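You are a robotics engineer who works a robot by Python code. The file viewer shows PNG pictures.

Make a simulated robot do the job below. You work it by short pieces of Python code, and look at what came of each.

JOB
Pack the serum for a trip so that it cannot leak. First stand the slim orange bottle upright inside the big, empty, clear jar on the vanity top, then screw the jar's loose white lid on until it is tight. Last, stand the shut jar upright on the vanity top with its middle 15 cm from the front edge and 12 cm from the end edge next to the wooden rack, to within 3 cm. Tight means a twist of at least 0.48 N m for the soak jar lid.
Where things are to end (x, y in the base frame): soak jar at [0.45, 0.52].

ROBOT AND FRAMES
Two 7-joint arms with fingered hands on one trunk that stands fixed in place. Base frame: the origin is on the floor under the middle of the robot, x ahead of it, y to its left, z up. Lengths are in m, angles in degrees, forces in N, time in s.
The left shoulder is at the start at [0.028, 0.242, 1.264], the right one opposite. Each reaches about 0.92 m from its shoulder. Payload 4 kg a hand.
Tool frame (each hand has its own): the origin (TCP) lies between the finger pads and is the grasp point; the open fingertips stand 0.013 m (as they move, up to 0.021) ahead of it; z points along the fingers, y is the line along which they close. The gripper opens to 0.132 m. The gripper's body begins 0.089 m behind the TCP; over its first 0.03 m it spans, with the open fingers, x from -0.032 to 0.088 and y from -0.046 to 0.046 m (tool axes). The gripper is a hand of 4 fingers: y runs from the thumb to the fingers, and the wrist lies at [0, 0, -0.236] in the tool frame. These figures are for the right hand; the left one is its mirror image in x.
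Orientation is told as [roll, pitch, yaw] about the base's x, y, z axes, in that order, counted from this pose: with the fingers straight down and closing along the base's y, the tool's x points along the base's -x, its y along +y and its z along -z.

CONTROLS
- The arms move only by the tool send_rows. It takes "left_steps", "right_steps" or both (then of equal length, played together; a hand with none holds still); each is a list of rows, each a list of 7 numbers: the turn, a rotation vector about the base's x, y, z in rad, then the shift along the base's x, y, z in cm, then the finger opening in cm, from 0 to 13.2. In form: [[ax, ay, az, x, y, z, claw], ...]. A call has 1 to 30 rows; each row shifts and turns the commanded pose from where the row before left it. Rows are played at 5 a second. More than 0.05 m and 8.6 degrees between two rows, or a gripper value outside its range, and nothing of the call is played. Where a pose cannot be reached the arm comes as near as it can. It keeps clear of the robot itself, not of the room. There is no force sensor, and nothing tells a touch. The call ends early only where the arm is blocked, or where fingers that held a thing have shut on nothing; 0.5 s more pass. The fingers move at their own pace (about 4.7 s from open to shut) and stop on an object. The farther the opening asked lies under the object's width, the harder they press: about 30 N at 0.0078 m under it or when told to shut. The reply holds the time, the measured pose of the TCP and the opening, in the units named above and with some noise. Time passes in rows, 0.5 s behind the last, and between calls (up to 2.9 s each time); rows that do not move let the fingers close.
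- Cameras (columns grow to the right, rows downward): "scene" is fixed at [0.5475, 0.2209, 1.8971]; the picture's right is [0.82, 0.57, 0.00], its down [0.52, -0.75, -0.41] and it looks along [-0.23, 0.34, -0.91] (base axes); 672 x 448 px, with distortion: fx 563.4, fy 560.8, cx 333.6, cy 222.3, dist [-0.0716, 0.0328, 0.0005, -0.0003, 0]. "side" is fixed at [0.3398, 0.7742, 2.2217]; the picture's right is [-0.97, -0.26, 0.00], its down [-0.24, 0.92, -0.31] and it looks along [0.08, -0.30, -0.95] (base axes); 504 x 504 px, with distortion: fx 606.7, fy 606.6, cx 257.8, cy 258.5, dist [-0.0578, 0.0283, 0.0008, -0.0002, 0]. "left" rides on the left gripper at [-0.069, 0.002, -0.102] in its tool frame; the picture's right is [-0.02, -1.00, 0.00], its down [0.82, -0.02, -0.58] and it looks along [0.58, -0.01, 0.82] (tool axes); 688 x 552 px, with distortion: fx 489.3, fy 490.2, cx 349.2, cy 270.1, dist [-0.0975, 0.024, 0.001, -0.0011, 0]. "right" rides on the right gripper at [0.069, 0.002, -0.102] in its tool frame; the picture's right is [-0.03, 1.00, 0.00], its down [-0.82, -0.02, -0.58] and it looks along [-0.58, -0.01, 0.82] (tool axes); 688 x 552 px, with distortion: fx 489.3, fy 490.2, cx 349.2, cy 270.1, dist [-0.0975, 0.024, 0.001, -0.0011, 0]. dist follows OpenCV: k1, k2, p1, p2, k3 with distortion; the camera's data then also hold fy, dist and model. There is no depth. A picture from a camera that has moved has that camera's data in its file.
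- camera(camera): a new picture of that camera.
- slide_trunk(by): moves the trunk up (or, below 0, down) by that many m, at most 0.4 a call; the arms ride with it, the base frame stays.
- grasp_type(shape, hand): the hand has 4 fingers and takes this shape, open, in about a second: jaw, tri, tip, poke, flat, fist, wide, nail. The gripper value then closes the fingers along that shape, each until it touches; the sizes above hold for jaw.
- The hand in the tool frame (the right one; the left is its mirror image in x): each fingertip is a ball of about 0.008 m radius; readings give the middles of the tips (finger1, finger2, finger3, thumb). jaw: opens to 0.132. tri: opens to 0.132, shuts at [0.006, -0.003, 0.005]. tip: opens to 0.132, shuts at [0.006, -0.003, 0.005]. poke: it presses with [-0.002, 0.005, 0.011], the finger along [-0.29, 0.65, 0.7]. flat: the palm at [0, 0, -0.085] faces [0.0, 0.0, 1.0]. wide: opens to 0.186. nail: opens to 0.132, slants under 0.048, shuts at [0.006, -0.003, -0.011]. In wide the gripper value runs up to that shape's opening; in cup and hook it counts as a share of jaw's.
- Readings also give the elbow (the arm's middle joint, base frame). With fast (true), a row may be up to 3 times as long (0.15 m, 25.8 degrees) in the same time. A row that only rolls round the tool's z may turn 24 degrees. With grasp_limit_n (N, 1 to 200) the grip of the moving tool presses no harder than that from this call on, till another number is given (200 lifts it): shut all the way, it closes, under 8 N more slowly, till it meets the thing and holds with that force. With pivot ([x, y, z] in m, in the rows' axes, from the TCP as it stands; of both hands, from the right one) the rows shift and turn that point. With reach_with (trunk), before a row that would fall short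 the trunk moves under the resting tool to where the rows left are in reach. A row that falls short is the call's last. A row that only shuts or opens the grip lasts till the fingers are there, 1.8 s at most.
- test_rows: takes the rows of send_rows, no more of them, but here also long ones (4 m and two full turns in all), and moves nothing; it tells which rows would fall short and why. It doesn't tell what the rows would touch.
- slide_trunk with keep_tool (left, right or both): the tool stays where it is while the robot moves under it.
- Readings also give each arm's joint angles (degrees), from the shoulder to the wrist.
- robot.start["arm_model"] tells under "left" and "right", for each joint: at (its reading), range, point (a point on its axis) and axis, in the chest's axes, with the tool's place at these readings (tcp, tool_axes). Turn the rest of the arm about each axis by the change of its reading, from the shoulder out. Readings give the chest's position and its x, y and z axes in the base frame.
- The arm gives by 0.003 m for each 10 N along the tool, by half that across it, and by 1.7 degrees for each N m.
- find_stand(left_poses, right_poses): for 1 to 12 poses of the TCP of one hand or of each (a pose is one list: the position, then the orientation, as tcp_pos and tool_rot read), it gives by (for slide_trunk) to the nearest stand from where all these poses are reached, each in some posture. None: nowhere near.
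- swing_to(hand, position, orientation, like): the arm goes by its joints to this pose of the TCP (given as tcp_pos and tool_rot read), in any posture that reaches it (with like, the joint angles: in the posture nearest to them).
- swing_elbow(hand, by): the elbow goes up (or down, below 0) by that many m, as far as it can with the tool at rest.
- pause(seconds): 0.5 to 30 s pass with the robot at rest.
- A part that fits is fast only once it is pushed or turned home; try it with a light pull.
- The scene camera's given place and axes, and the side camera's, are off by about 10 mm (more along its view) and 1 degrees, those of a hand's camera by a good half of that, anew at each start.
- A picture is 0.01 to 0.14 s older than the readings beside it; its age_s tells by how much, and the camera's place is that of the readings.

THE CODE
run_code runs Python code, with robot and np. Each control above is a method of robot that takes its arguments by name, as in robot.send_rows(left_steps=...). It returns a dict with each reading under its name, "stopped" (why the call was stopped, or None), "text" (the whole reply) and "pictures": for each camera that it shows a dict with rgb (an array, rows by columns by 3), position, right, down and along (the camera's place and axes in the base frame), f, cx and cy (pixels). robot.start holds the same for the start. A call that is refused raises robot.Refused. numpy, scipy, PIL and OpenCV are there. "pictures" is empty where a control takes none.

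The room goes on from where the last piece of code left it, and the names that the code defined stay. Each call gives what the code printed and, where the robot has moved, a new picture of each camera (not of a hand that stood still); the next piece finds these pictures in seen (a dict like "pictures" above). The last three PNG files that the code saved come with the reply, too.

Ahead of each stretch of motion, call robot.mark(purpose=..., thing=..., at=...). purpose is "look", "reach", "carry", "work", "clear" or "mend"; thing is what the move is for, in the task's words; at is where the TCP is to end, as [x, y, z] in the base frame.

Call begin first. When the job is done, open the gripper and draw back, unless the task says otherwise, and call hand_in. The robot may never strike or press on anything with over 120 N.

Request:
begin()

```text
The code runs in /workdir/runs/start0.
time: 0.0
left_tcp_pos: [0.3613, 0.5569, 1.1821]
left_tool_rot: [0.0, -0.1, 0.0]
left_finger_gap: 0.132
left_shape: jaw
left_fingertips: [[-0.0177, 0.0741, 0.0039], [0.018, 0.0733, 0.0055], [0.0181, -0.0744, 0.0048], [-0.018, -0.0733, 0.0051]]
left_joint angles: [14.1, 105.5, -0.8, 100.6, -72.8, 98.6, -79.9]
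left_elbow: [0.0392, 0.5813, 1.3616]
right_tcp_pos: [0.4689, 0.0503, 1.1787]
right_tool_rot: [0.0, 0.1, 0.1]
right_finger_gap: 0.132
right_shape: jaw
right_fingertips: [[0.0174, 0.0743, 0.0053], [-0.0178, 0.0744, 0.0052], [-0.0183, -0.0736, 0.0045], [0.0179, -0.0747, 0.0049]]
right_joint angles: [92.0, 3.2, -64.6, 83.2, 87.0, -115.2, -10.7]
right_elbow: [0.3803, -0.2329, 1.2804]
trunk travel left (down, up): [-0.49, 0.265]
chest position: [0.0092, 0.0007, 1.2636]
chest axes: [[0.9995, -0.0002, -0.0317], [0.0002, 1.0, -0.0001], [0.0317, 0.0001, 0.9995]]
at 0 s; pictures: scene, right, left, side
```

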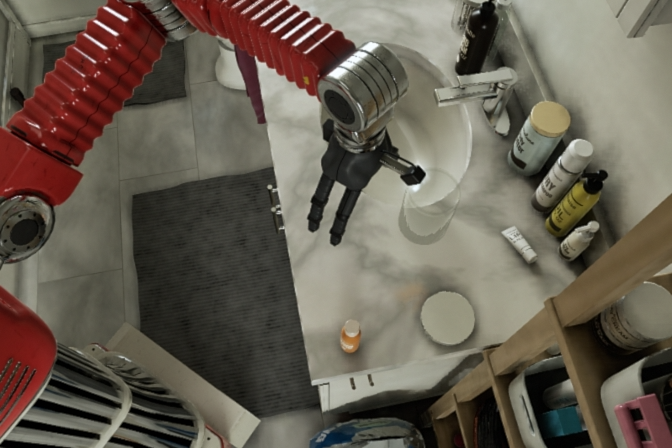

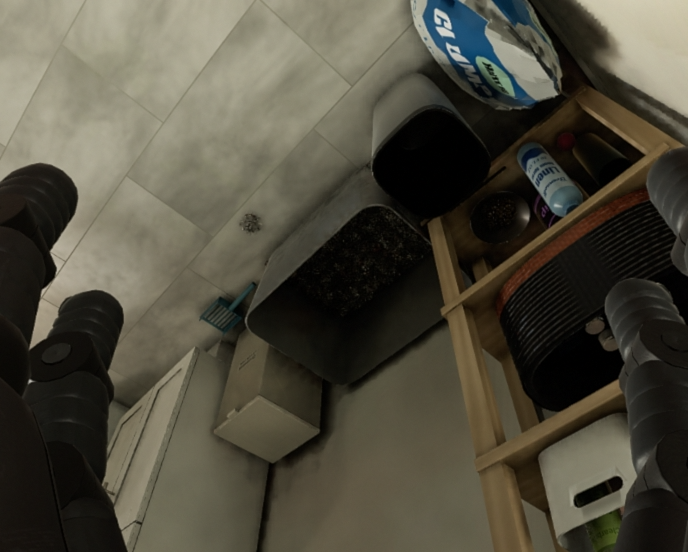

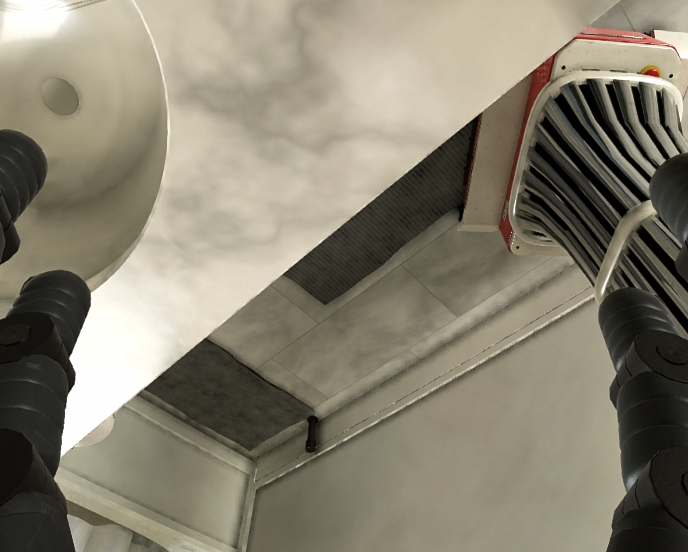

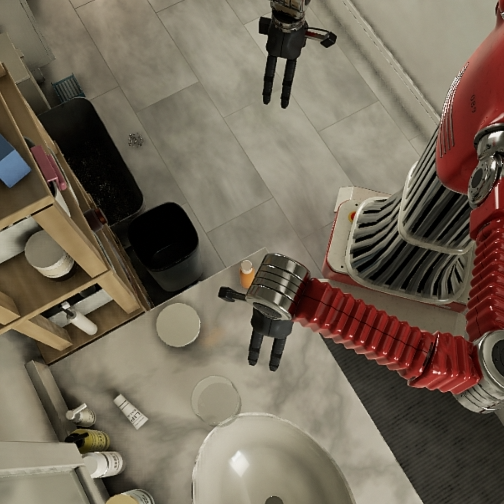

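```python
import cv2, pickle
from PIL import Image
S=robot.start
print(S.keys())
for k,v in S['pictures'].items():
    print(k,{a:(b if a!='rgb' else b.shape) for a,b in v.items()})
print(S['arm_model'])
def crop(p,box,sc,name):
    im=Image.fromarray(p['rgb'] if isinstance(p,dict) else p).crop(box)
    im=im.resize((im.width*sc,im.height*sc),Image.BICUBIC); im.save(name)
crop(S['pictures']['scene'],(290,140,560,420),4,'a.png')
crop(S['pictures']['side'],(110,220,340,450),5,'b.png')
print(help(robot))
```

```text
dict_keys(['stopped', 'text', 'time', 'left_tcp_pos', 'left_tool_rot', 'left_finger_gap', 'left_shape', 'left_fingertips', 'left_joint angles', 'left_elbow', 'right_tcp_pos', 'right_tool_rot', 'right_finger_gap', 'right_shape', 'right_fingertips', 'right_joint angles', 'right_elbow', 'trunk travel left (down, up)', 'chest position', 'chest axes', 'pictures', 'arm_model'])
scene {'position': array([0.5475, 0.2209, 1.8971]), 'right': array([0.825 , 0.5651, 0.    ]), 'down': array([ 0.5151, -0.7521, -0.4111]), 'along': array([-0.2323,  0.3391, -0.9116]), 'f': 563.4, 'cx': 333.6, 'cy': 222.3, 'fy': 560.8, 'dist': array([-0.0716,  0.0328,  0.0005, -0.0003,  0.    ]), 'model': 'radial', 'age_s': 0.121, 'rgb': (448, 672, 3)}
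right {'position': array([0.3997, 0.0538, 1.281 ]), 'right': array([2.660e-02, 9.997e-01, 2.000e-04]), 'down': array([ 0.8173, -0.0218,  0.5759]), 'along': array([ 0.5757, -0.0151, -0.8175]), 'f': 489.3, 'cx': 349.2, 'cy': 270.1, 'fy': 490.2, 'dist': array([-0.0975,  0.024 ,  0.001 , -0.0011,  0.    ]), 'model': 'radial', 'age_s': 0.1, 'rgb': (552, 688, 3)}
left {'position': array([0.4309, 0.5578, 1.2832]), 'right': array([ 2.440e-02, -9.997e-01, -7.000e-04]), 'down': array([-0.8155, -0.0204,  0.5784]), 'along': array([-0.5783, -0.0136, -0.8157]), 'f': 489.3, 'cx': 349.2, 'cy': 270.1, 'fy': 490.2, 'dist': array([-0.0975,  0.024 ,  0.001 , -0.0011,  0.    ]), 'model': 'radial', 'age_s': 0.102, 'rgb': (552, 688, 3)}
side {'position': array([0.3398, 0.7742, 2.2217]), 'right': array([-0.9663, -0.2573,  0.    ]), 'down': array([-0.2447,  0.919 , -0.3091]), 'along': array([ 0.0795, -0.2987, -0.951 ]), 'f': 606.7, 'cx': 257.8, 'cy': 258.5, 'fy': 606.6, 'dist': array([-0.0578,  0.0283,  0.0008, -0.0002,  0.    ]), 'model': 'radial', 'age_s': 0.105, 'rgb': (504, 504, 3)}
{'left': {'at': [14.13, 105.45, -0.77, 100.57, -72.79, 98.63, -79.94], 'range': [[-66.0, 170.0], [-23.0, 147.0], [-147.0, 147.0], [2.0, 144.0], [-164.0, 164.0], [-115.0, 115.0], [-172.0, 172.0]], 'point': [[0.019, 0.1703, 0.0015], [0.019, 0.2423, 0.0015], [0.0121, 0.3445, 0.0289], [0.026, 0.5832, 0.1], [0.1306, 0.5944, 0.1281], [0.3455, 0.5559, 0.1682], [0.3473, 0.5559, 0.1132]], 'axis': [[0.0, -1.0, -0.0001], [0.9696, 0.0, 0.2448], [0.0652, -0.9638, -0.2584], [0.2228, 0.2664, -0.9377], [-0.9681, 0.1732, -0.1808], [0.175, 0.9845, 0.0058], [-0.0317, -0.0003, 0.9995]], 'slides': [False, False, False, False, False, False, False], 'tcp': [0.353, 0.556, -0.068], 'tool_axes': [[-0.9995, 0.0005, -0.0317], [0.0005, 1.0,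 0.0003], [0.0317, 0.0003, -0.9995]]}, 'right': {'at': [91.97, 3.23, -64.64, 83.16, 86.98, -115.2, -10.69], 'range': [[-66.0, 170.0], [-23.0, 147.0], [-147.0, 147.0], [2.0, 144.0], [-164.0, 164.0], [-115.0, 115.0], [-172.0, 172.0]], 'point': [[0.0191, -0.1705, 0.0015], [0.0191, -0.2425, 0.0015], [0.1249, -0.2485, 0.0052], [0.373, -0.2346, 0.0271], [0.4195, -0.1468, 0.0716], [0.4538, 0.0506, 0.1673], [0.4556, 0.0506, 0.1123]], 'axis': [[0.0, -1.0, -0.0001], [0.0352, 0.0001, -0.9994], [0.9978, -0.0564, 0.0351], [-0.0559, -0.4276, 0.9022], [0.1545, 0.8891, 0.431], [0.9821, -0.1858, 0.0311], [0.0317, 0.0001, -0.9995]], 'slides': [False, False, False, False, False, False, False], 'tcp': [0.4613, 0.0506, -0.0689], 'tool_axes': [[-0.9995, 0.0002, -0.0317], [0.0002, 1.0, 0.0001], [0.0317, 0.0001, -0.9995]]}}
Help on Robot in module __main__ object:

class Robot(builtins.object)
 |  Methods defined here:
 |
 |  __getattr__(self, name)
 |
 |  __init__(self)
 |      Initialize self.  See help(type(self)) for accurate signature.
 |
 |  ----------------------------------------------------------------------
 |  Data descriptors defined here:
 |
 |  __dict__
 |      dictionary for instance variables
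 |
 |  __weakref__
 |      list of weak references to the object
 |
 |  ----------------------------------------------------------------------
 |  Data and other attributes defined here:
 |
 |  Refused = <class '__main__.Refused'>

None
at 0 s; pictures: a.png, b.png
```

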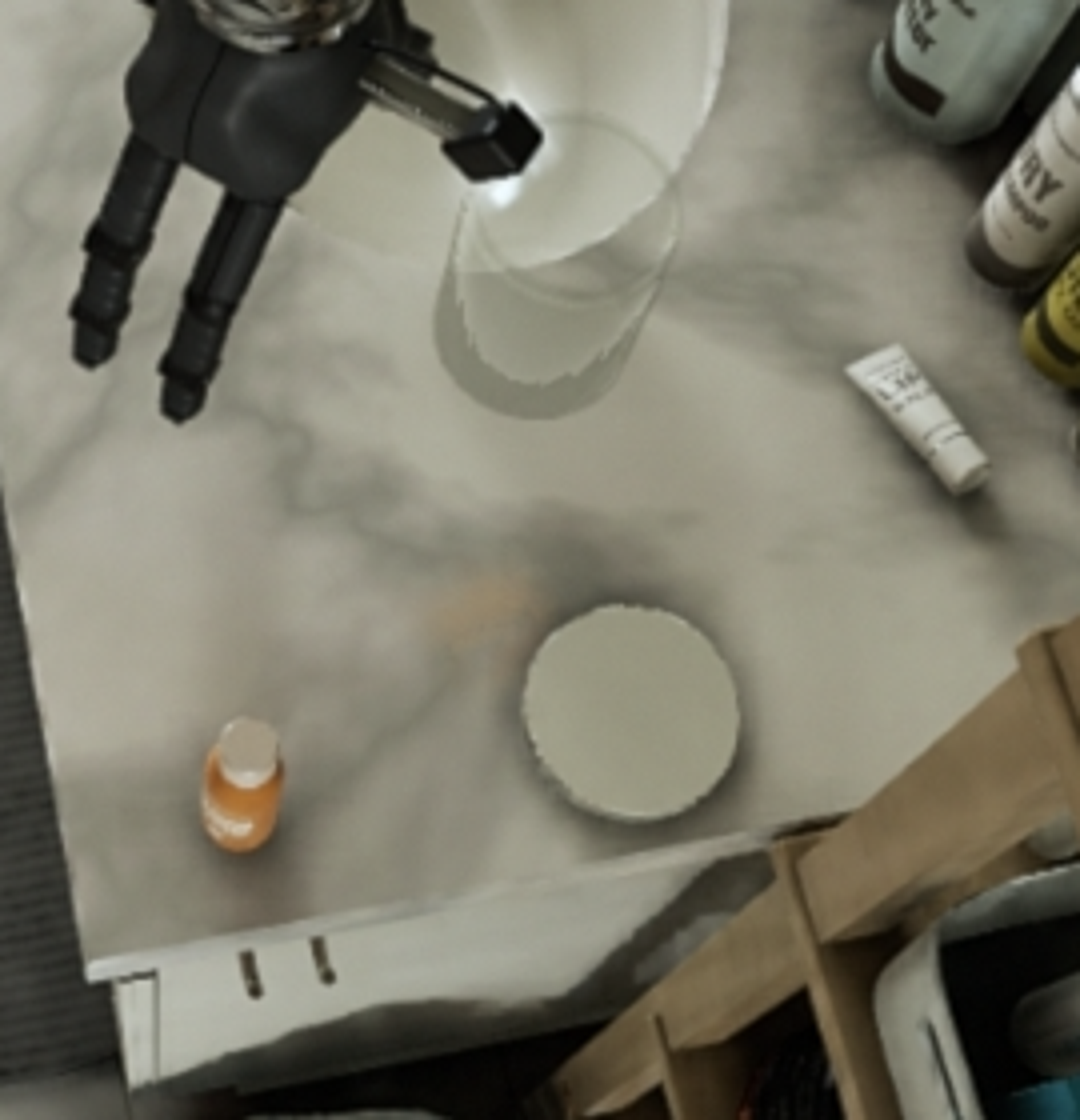

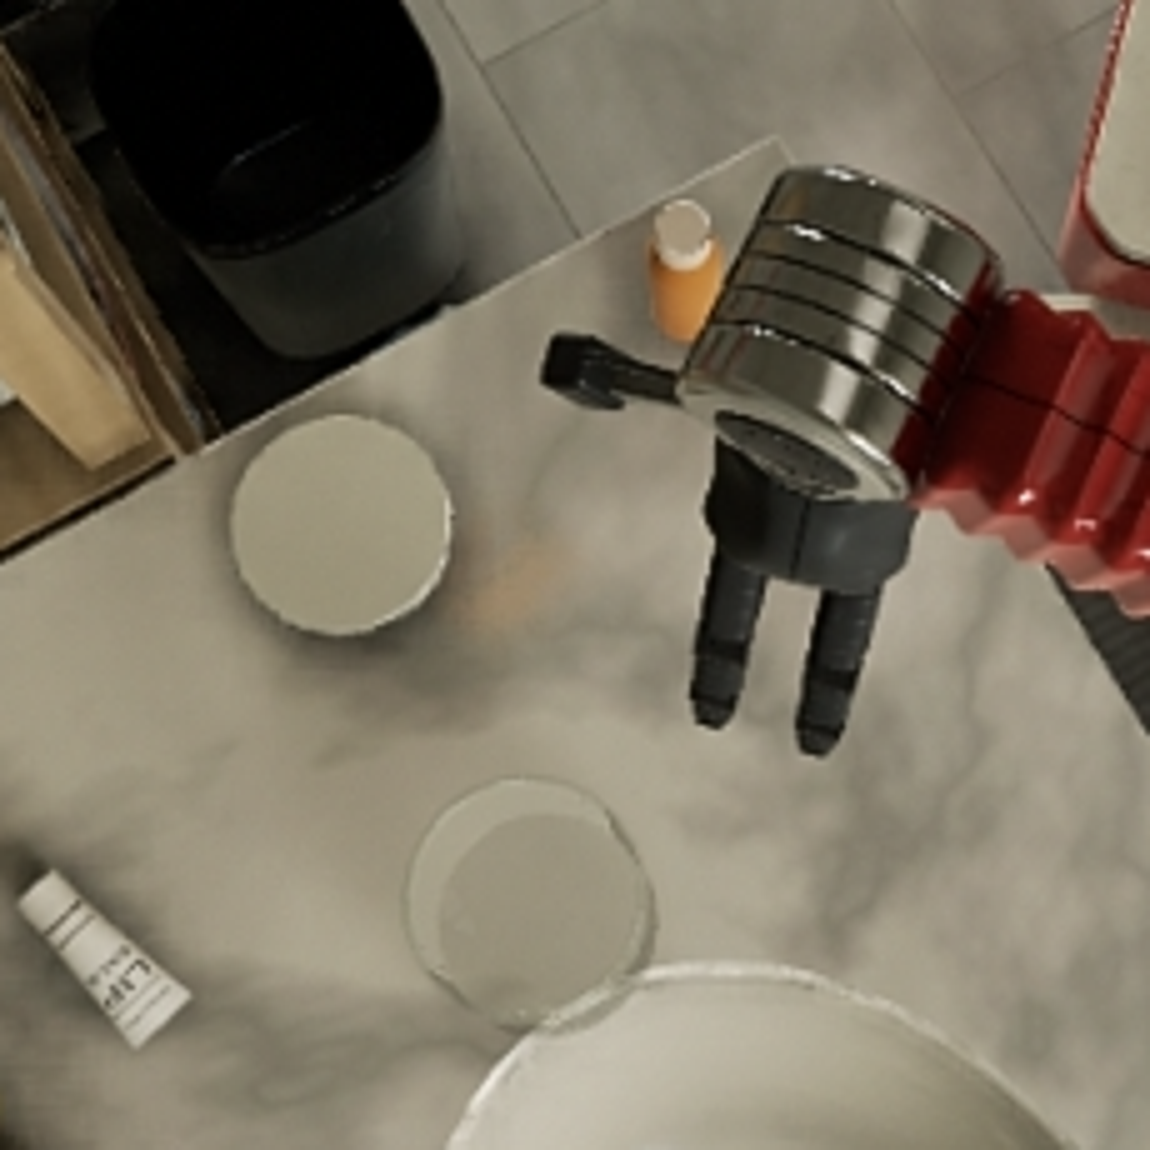

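```python
from scipy.spatial.transform import Rotation as Rot
from scipy.optimize import least_squares
def K(c): return np.array([[c['f'],0,c['cx']],[0,c['fy'],c['cy']],[0,0,1.]])
def Rm(c):
    M=np.array([c['right'],c['down'],c['along']]); u,s,vt=np.linalg.svd(M); return u@vt
def ray(c,uv):
    p=cv2.undistortPoints(np.array(uv,float).reshape(-1,1,2),K(c),np.array(c['dist'])).reshape(-1,2)
    d=np.c_[p,np.ones(len(p))]@Rm(c)
    d/=np.linalg.norm(d,axis=1)[:,None]
    return d[0] if np.ndim(uv)==1 else d
def proj(c,P):
    Q=(np.atleast_2d(P)-c['position'])@Rm(c).T
    uv,_=cv2.projectPoints(Q.reshape(-1,1,3).astype(float),np.zeros(3),np.zeros(3),K(c),np.array(c['dist']))
    uv=uv.reshape(-1,2); return uv[0] if np.ndim(P)==1 else uv
def onz(c,uv,z):
    d=ray(c,uv); 
    t=(z-c['position'][2])/d[...,2]
    return c['position']+d*np.asarray(t)[...,None]
def tri(*obs):
    A=np.zeros((3,3));b=np.zeros(3)
    for c,uv in obs:
        d=ray(c,uv);M=np.eye(3)-np.outer(d,d);A+=M;b+=M@c['position']
    P=np.linalg.solve(A,b)
    return P,[np.round(proj(c,P)-uv,1) for c,uv in obs]
def avg(name,n=8):
    ps=[robot.camera(camera=name)['pictures'][name] for i in range(n)]
    c=dict(ps[-1]); c['f32']=np.mean([p['rgb'].astype(np.float32) for p in ps],0); c['rgb']=np.clip(c['f32']+.5,0,255).astype(np.uint8)
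    for k in ['position','right','down','along']: c[k]=np.mean([p[k] for p in ps],0)
    return c
np.set_printoptions(precision=4,suppress=True,linewidth=160)
sc0=avg('scene');sd0=avg('side');l0=avg('left',4);r0=avg('right',4)
A=lambda x,y:np.array([290+(x+.5)/4-.5,140+(y+.5)/4-.5])
B=lambda x,y:np.array([110+(x+.5)/5-.5,220+(y+.5)/5-.5])
for n,a,b in [('corner',A(88,965),B(778,137)),('lid',A(632,710),B(341,524)),('cap',A(248,745),B(682,226)),('tube',A(872,357),B(164,1022)),('jar top',A(574,210),B(530,903)),('jar bot',A(533,322),B(546,918)),('stain',A(482,610),B(518,582))]:
    print(n,*tri((sc0,a),(sd0,b)))
crop(sc0,(380,150,480,260),10,'a.png')
crop(sd0,(175,360,260,440),12,'b.png')
crop(sc0,(0,0,672,448),2,'c.png')
print(robot.camera(camera='scene')['text'])
```

```text
corner [0.4369 0.3236 0.8939] [array([2.9, 0.6]), array([ 2.2, -0.4])]
lid [0.5759 0.5524 0.9055] [array([3. , 0.7]), array([ 2.5, -0.1])]
cap [0.4549 0.4156 1.0245] [array([3.4, 0.7]), array([ 2.6, -0.3])]
tube [0.5863 0.7759 0.8961] [array([3.1, 0.6]), array([ 2.9, -0. ])]
jar top [0.44   0.6956 1.0207] [array([2.9, 0.6]), array([ 2.7, -0.2])]
jar bot [0.4408 0.6924 0.9082] [array([3.1, 0.6]), array([ 2.8, -0.2])]
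stain [0.4944 0.5562 0.9003] [array([2.6, 0.6]), array([ 2.2, -0.2])]
taken
at 0 s; pictures: a.png, b.png, c.png
```

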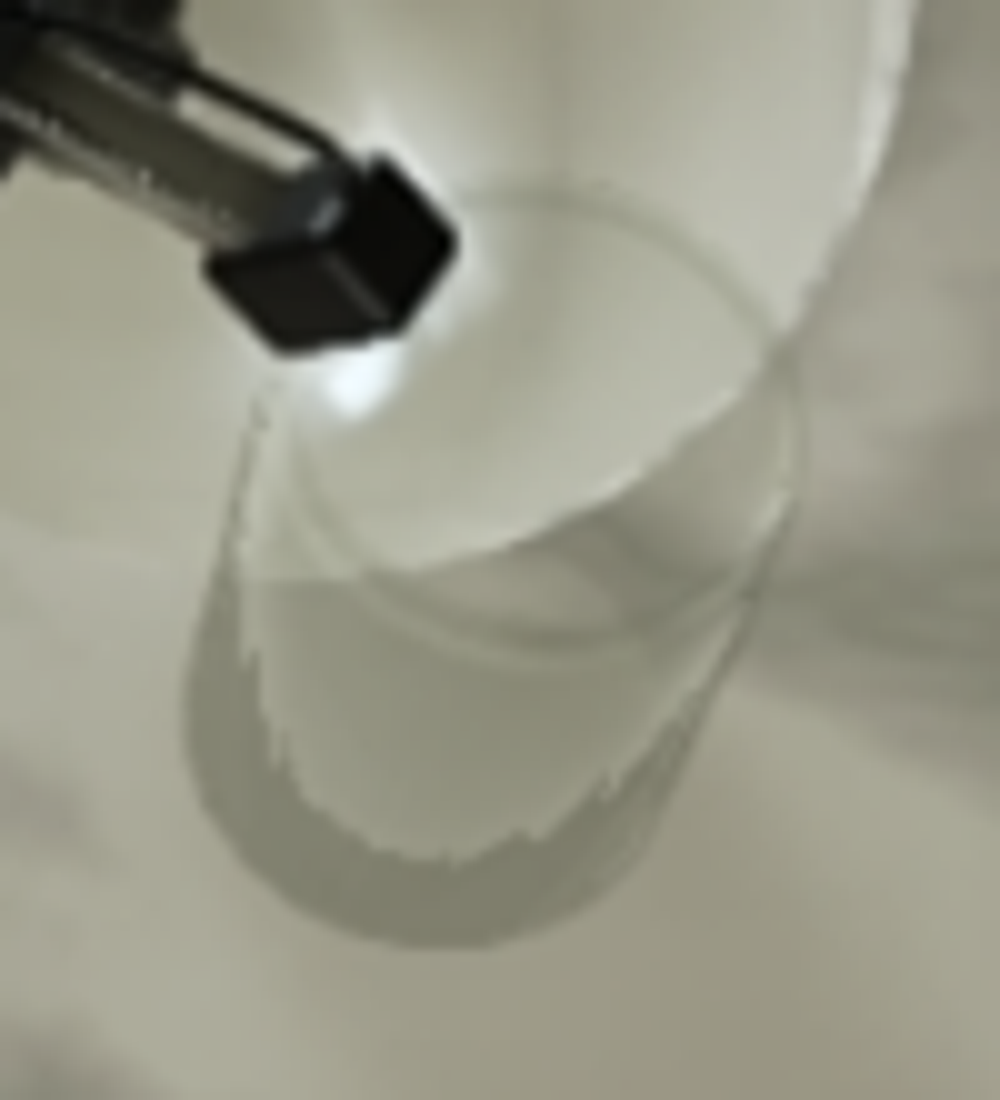

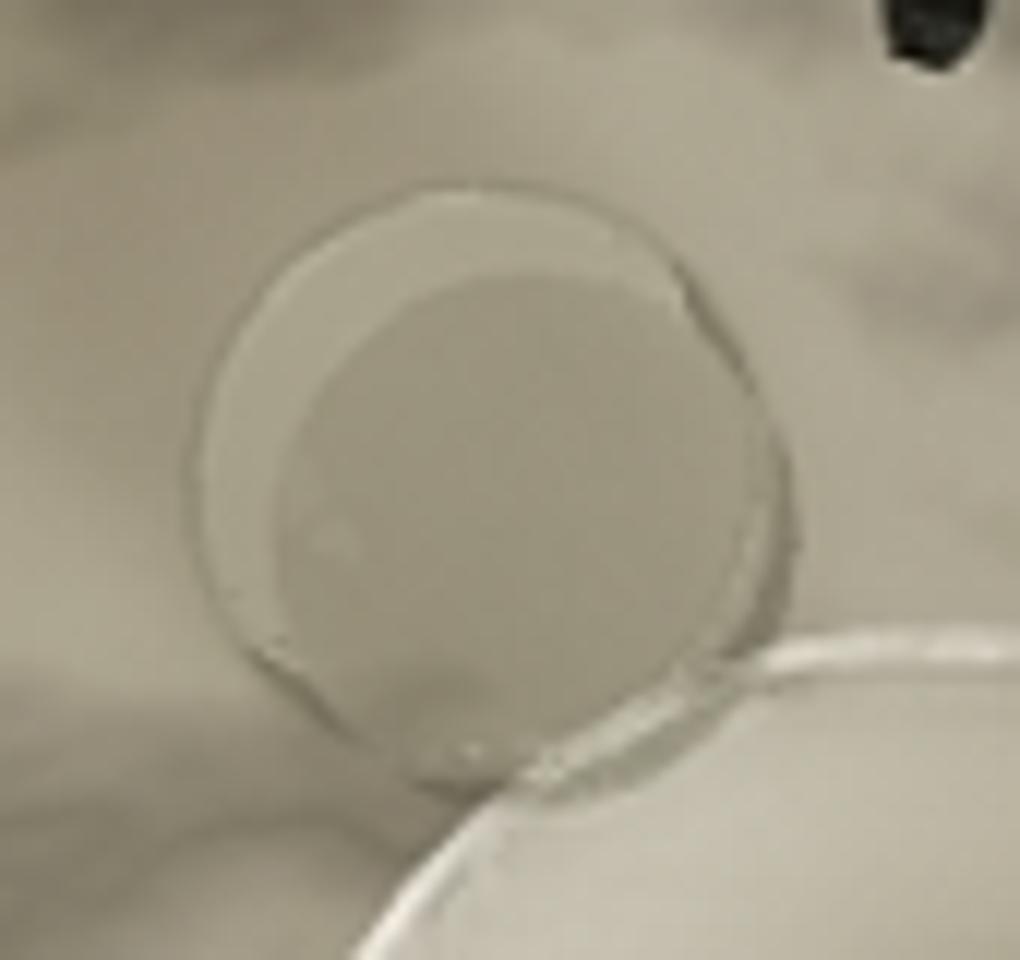

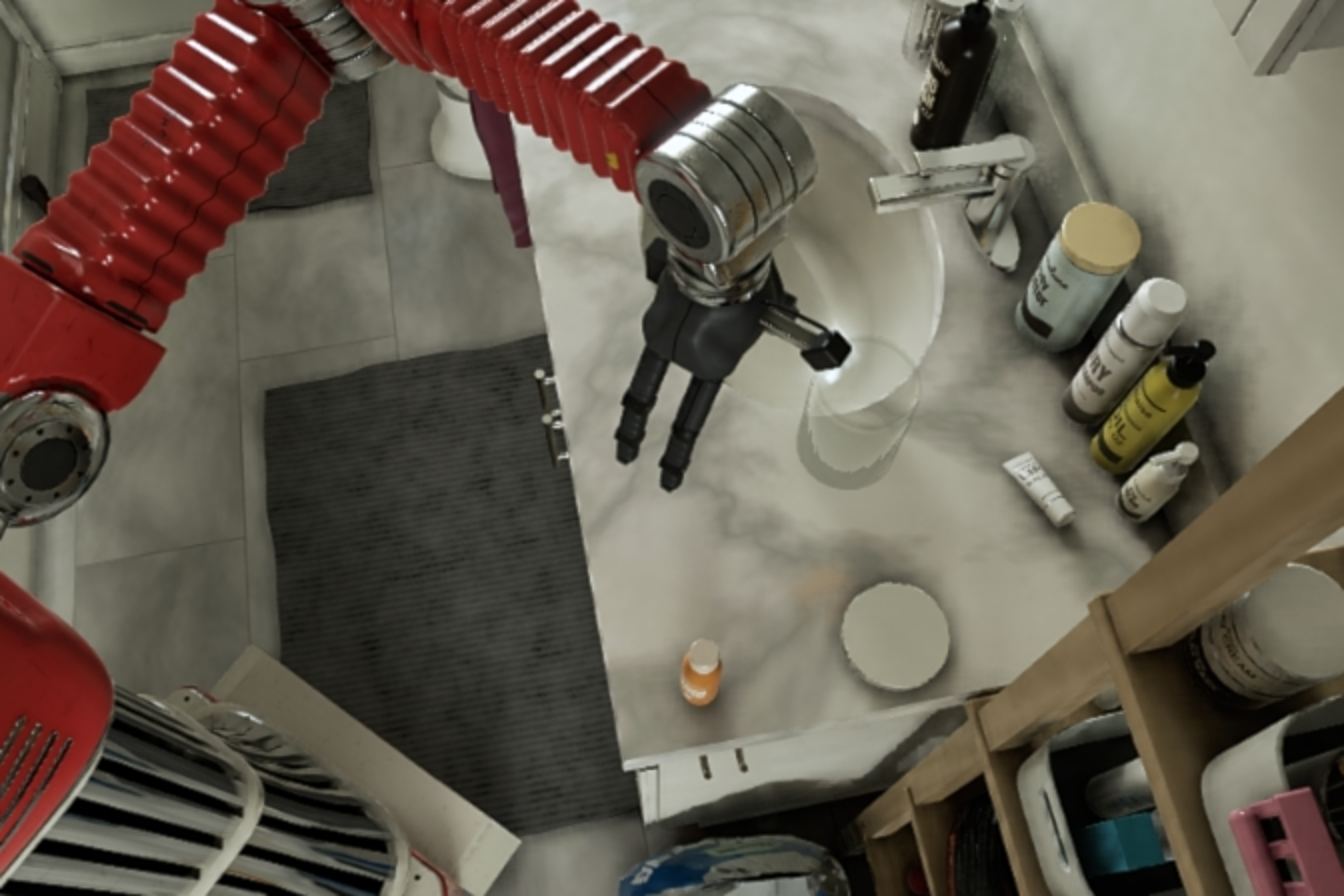

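```python
R0=np.diag([-1.,1,-1])
def rpy2R(r): return Rot.from_euler('xyz',r,degrees=True).as_matrix()@R0
def R2rpy(R): return Rot.from_matrix(R@R0.T).as_euler('xyz',degrees=True)
def tips(s,h): return np.array(s[h+'_tcp_pos'])+np.array(s[h+'_fingertips'])@rpy2R(s[h+'_tool_rot']).T
def view(c,box,sc,pts=(),curves=(),gamma=1.0,name=None,stretch=False):
    im=c['rgb'][box[1]:box[3],box[0]:box[2]].astype(np.float32) if 'f32' not in c else c['f32'][box[1]:box[3],box[0]:box[2]]
    if stretch:
        lo,hi=np.percentile(im,[stretch if stretch is not True else 1,99.5]); im=np.clip((im-lo)/(hi-lo),0,1)*255
    im=(255*(np.clip(im,0,255)/255)**gamma)
    im=np.clip(cv2.resize(im,None,fx=sc,fy=sc,interpolation=cv2.INTER_CUBIC),0,255).astype(np.uint8).copy()
    T=lambda uv:(np.array(uv)-box[:2]+.5)*sc-.5
    for P in pts:
        q=T(proj(c,P)); cv2.drawMarker(im,(int(round(q[0])),int(round(q[1]))),(0,255,0),cv2.MARKER_CROSS,9,1)
    for C in curves:
        q=T(proj(c,C))
        for p in q:
            if abs(p).max()<1e4: cv2.circle(im,(int(round(p[0])),int(round(p[1]))),1,(255,0,0),-1)
    if name: Image.fromarray(im).save(name)
    return im
def circ(P,r,n=60): 
    t=np.linspace(0,2*np.pi,n,endpoint=False); return np.array(P)+r*np.c_[np.cos(t),np.sin(t),0*t]
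def ball(c,P,r=0.008,n=20):
    d=P-c['position'];d/=np.linalg.norm(d);a=np.cross(d,[1,0,0]);a/=np.linalg.norm(a);b=np.cross(d,a)
    t=np.linspace(0,2*np.pi,n,endpoint=False);return P+r*(np.outer(np.cos(t),a)+np.outer(np.sin(t),b))
TL,TR=tips(S,'left'),tips(S,'right')
i1=view(sc0,(295,200,355,260),8,TL,[ball(sc0,p) for p in TL],.6)
i2=view(sd0,(235,325,295,385),8,TL,[ball(sd0,p) for p in TL],.6)
i3=view(sd0,(245,60,305,120),8,TR,[ball(sd0,p) for p in TR],.6)
Image.fromarray(np.hstack([i1,i2,i3])).save('a.png')
view(l0,(0,0,688,552),2,TL,[ball(l0,p) for p in TL],.7,'b.png')
view(r0,(0,0,688,552),2,TR,[ball(r0,p) for p in TR],.7,'c.png')
print(proj(sc0,TL),proj(sd0,TL),proj(sd0,TR))
```

```text
[[396.1551 155.3529]
 [375.5119 144.7455]
 [318.8808 217.9951]
 [340.5676 230.7226]] [[257.1791 364.3111]
 [277.4413 369.3636]
 [298.0628 288.7648]
 [278.2789 284.3541]] [[287.6696 107.3333]
 [270.4893 103.4272]
 [288.0375  43.5163]
 [305.167   46.9499]]
at 0 s; pictures: a.png, b.png, c.png
```

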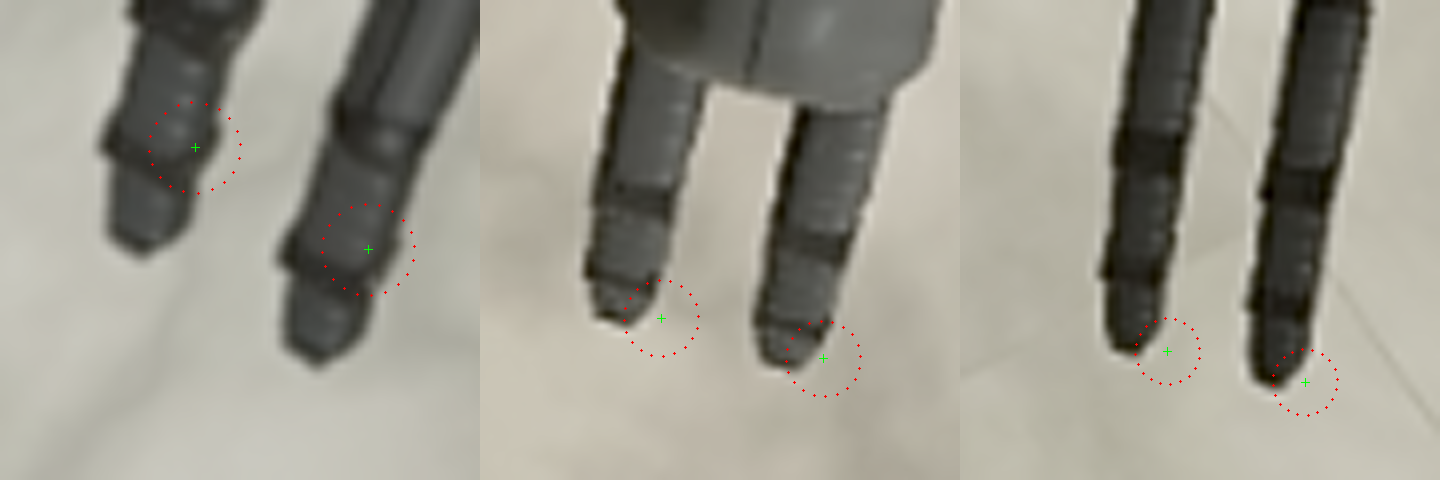

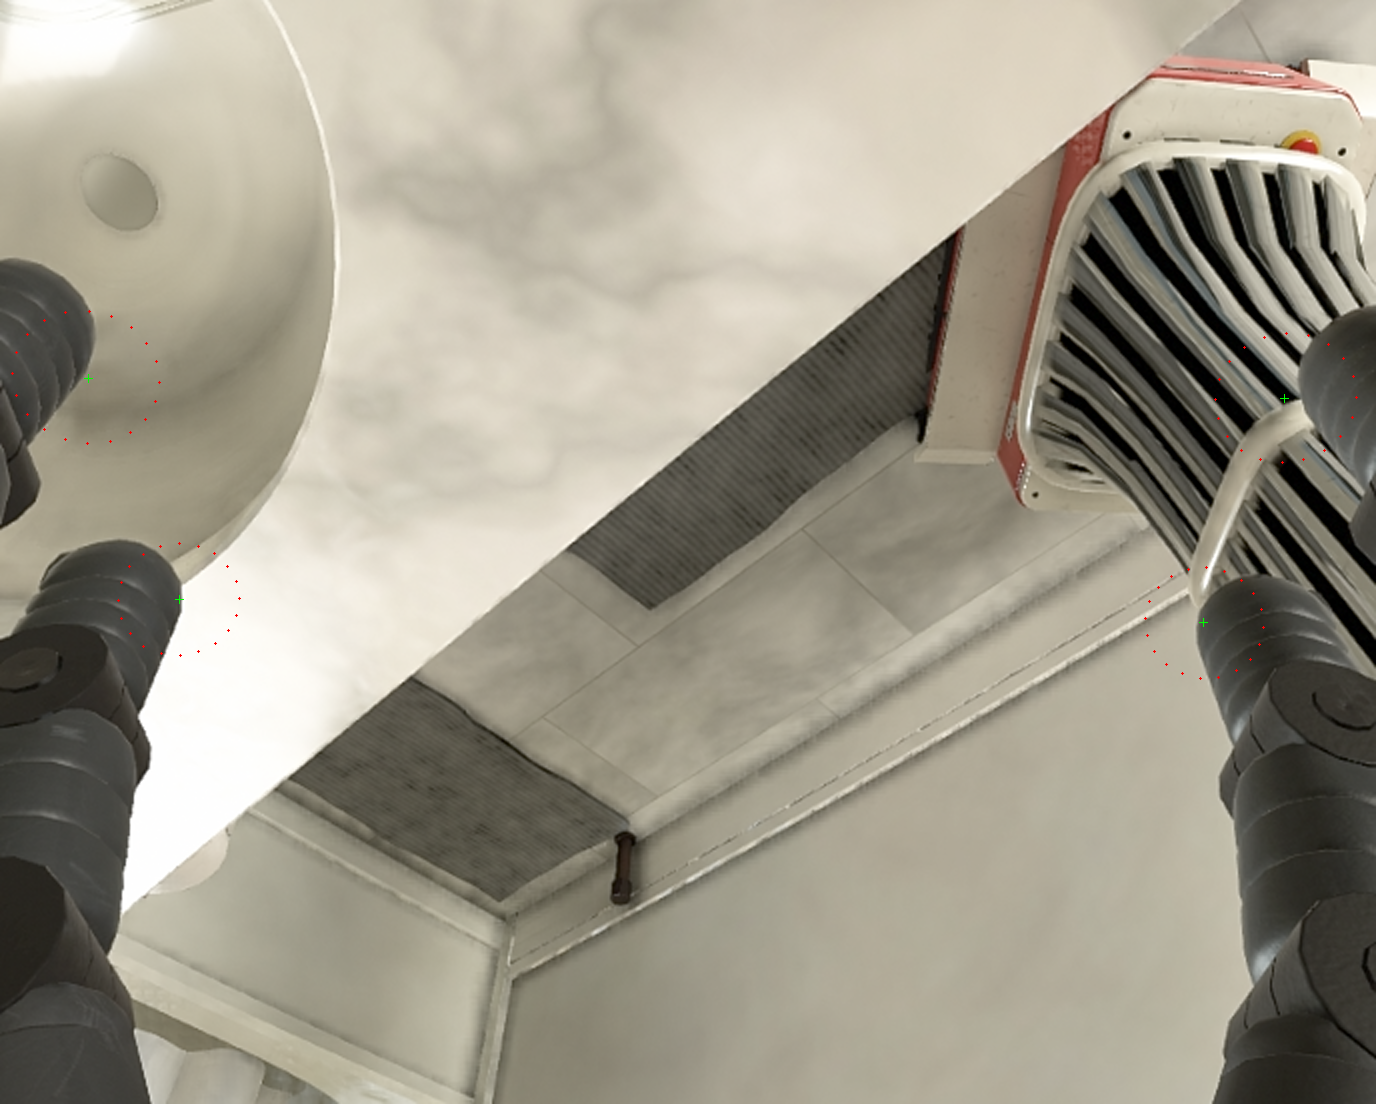

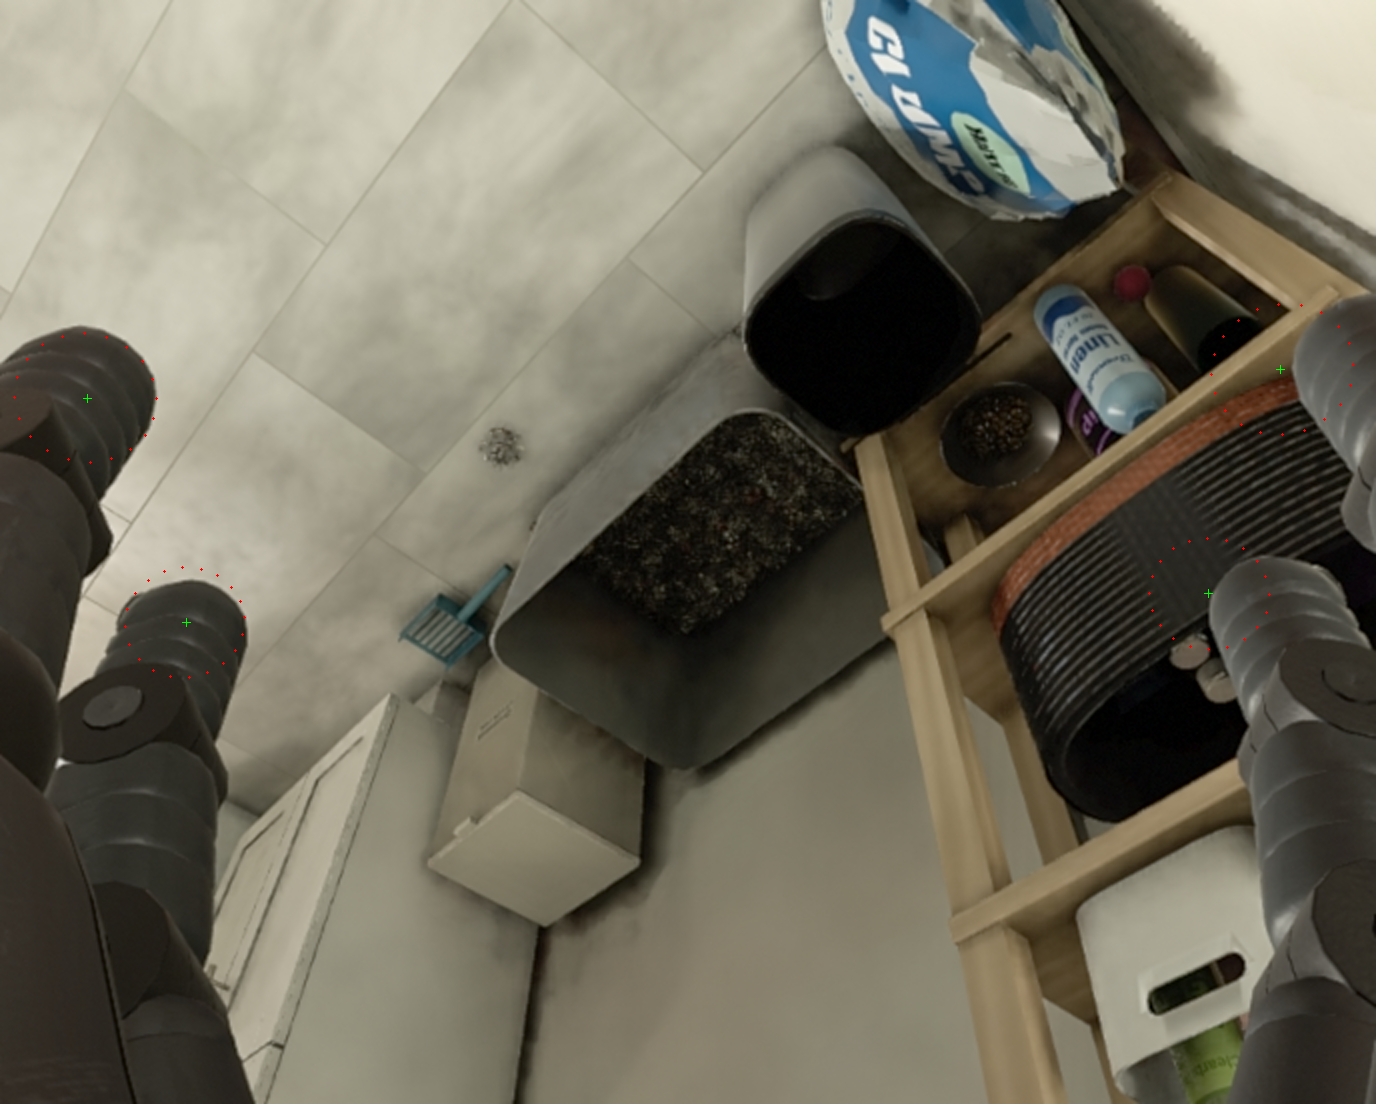

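```python
view(sd0,(0,0,280,280),5,gamma=1,name='a.png',stretch=True)
view(sd0,(224,150,504,504),4,gamma=1,name='b.png',stretch=True)
view(sc0,(0,0,300,300),4,gamma=.8,name='c.png',stretch=True)
```

```text
at 0 s; pictures: a.png, b.png, c.png
```

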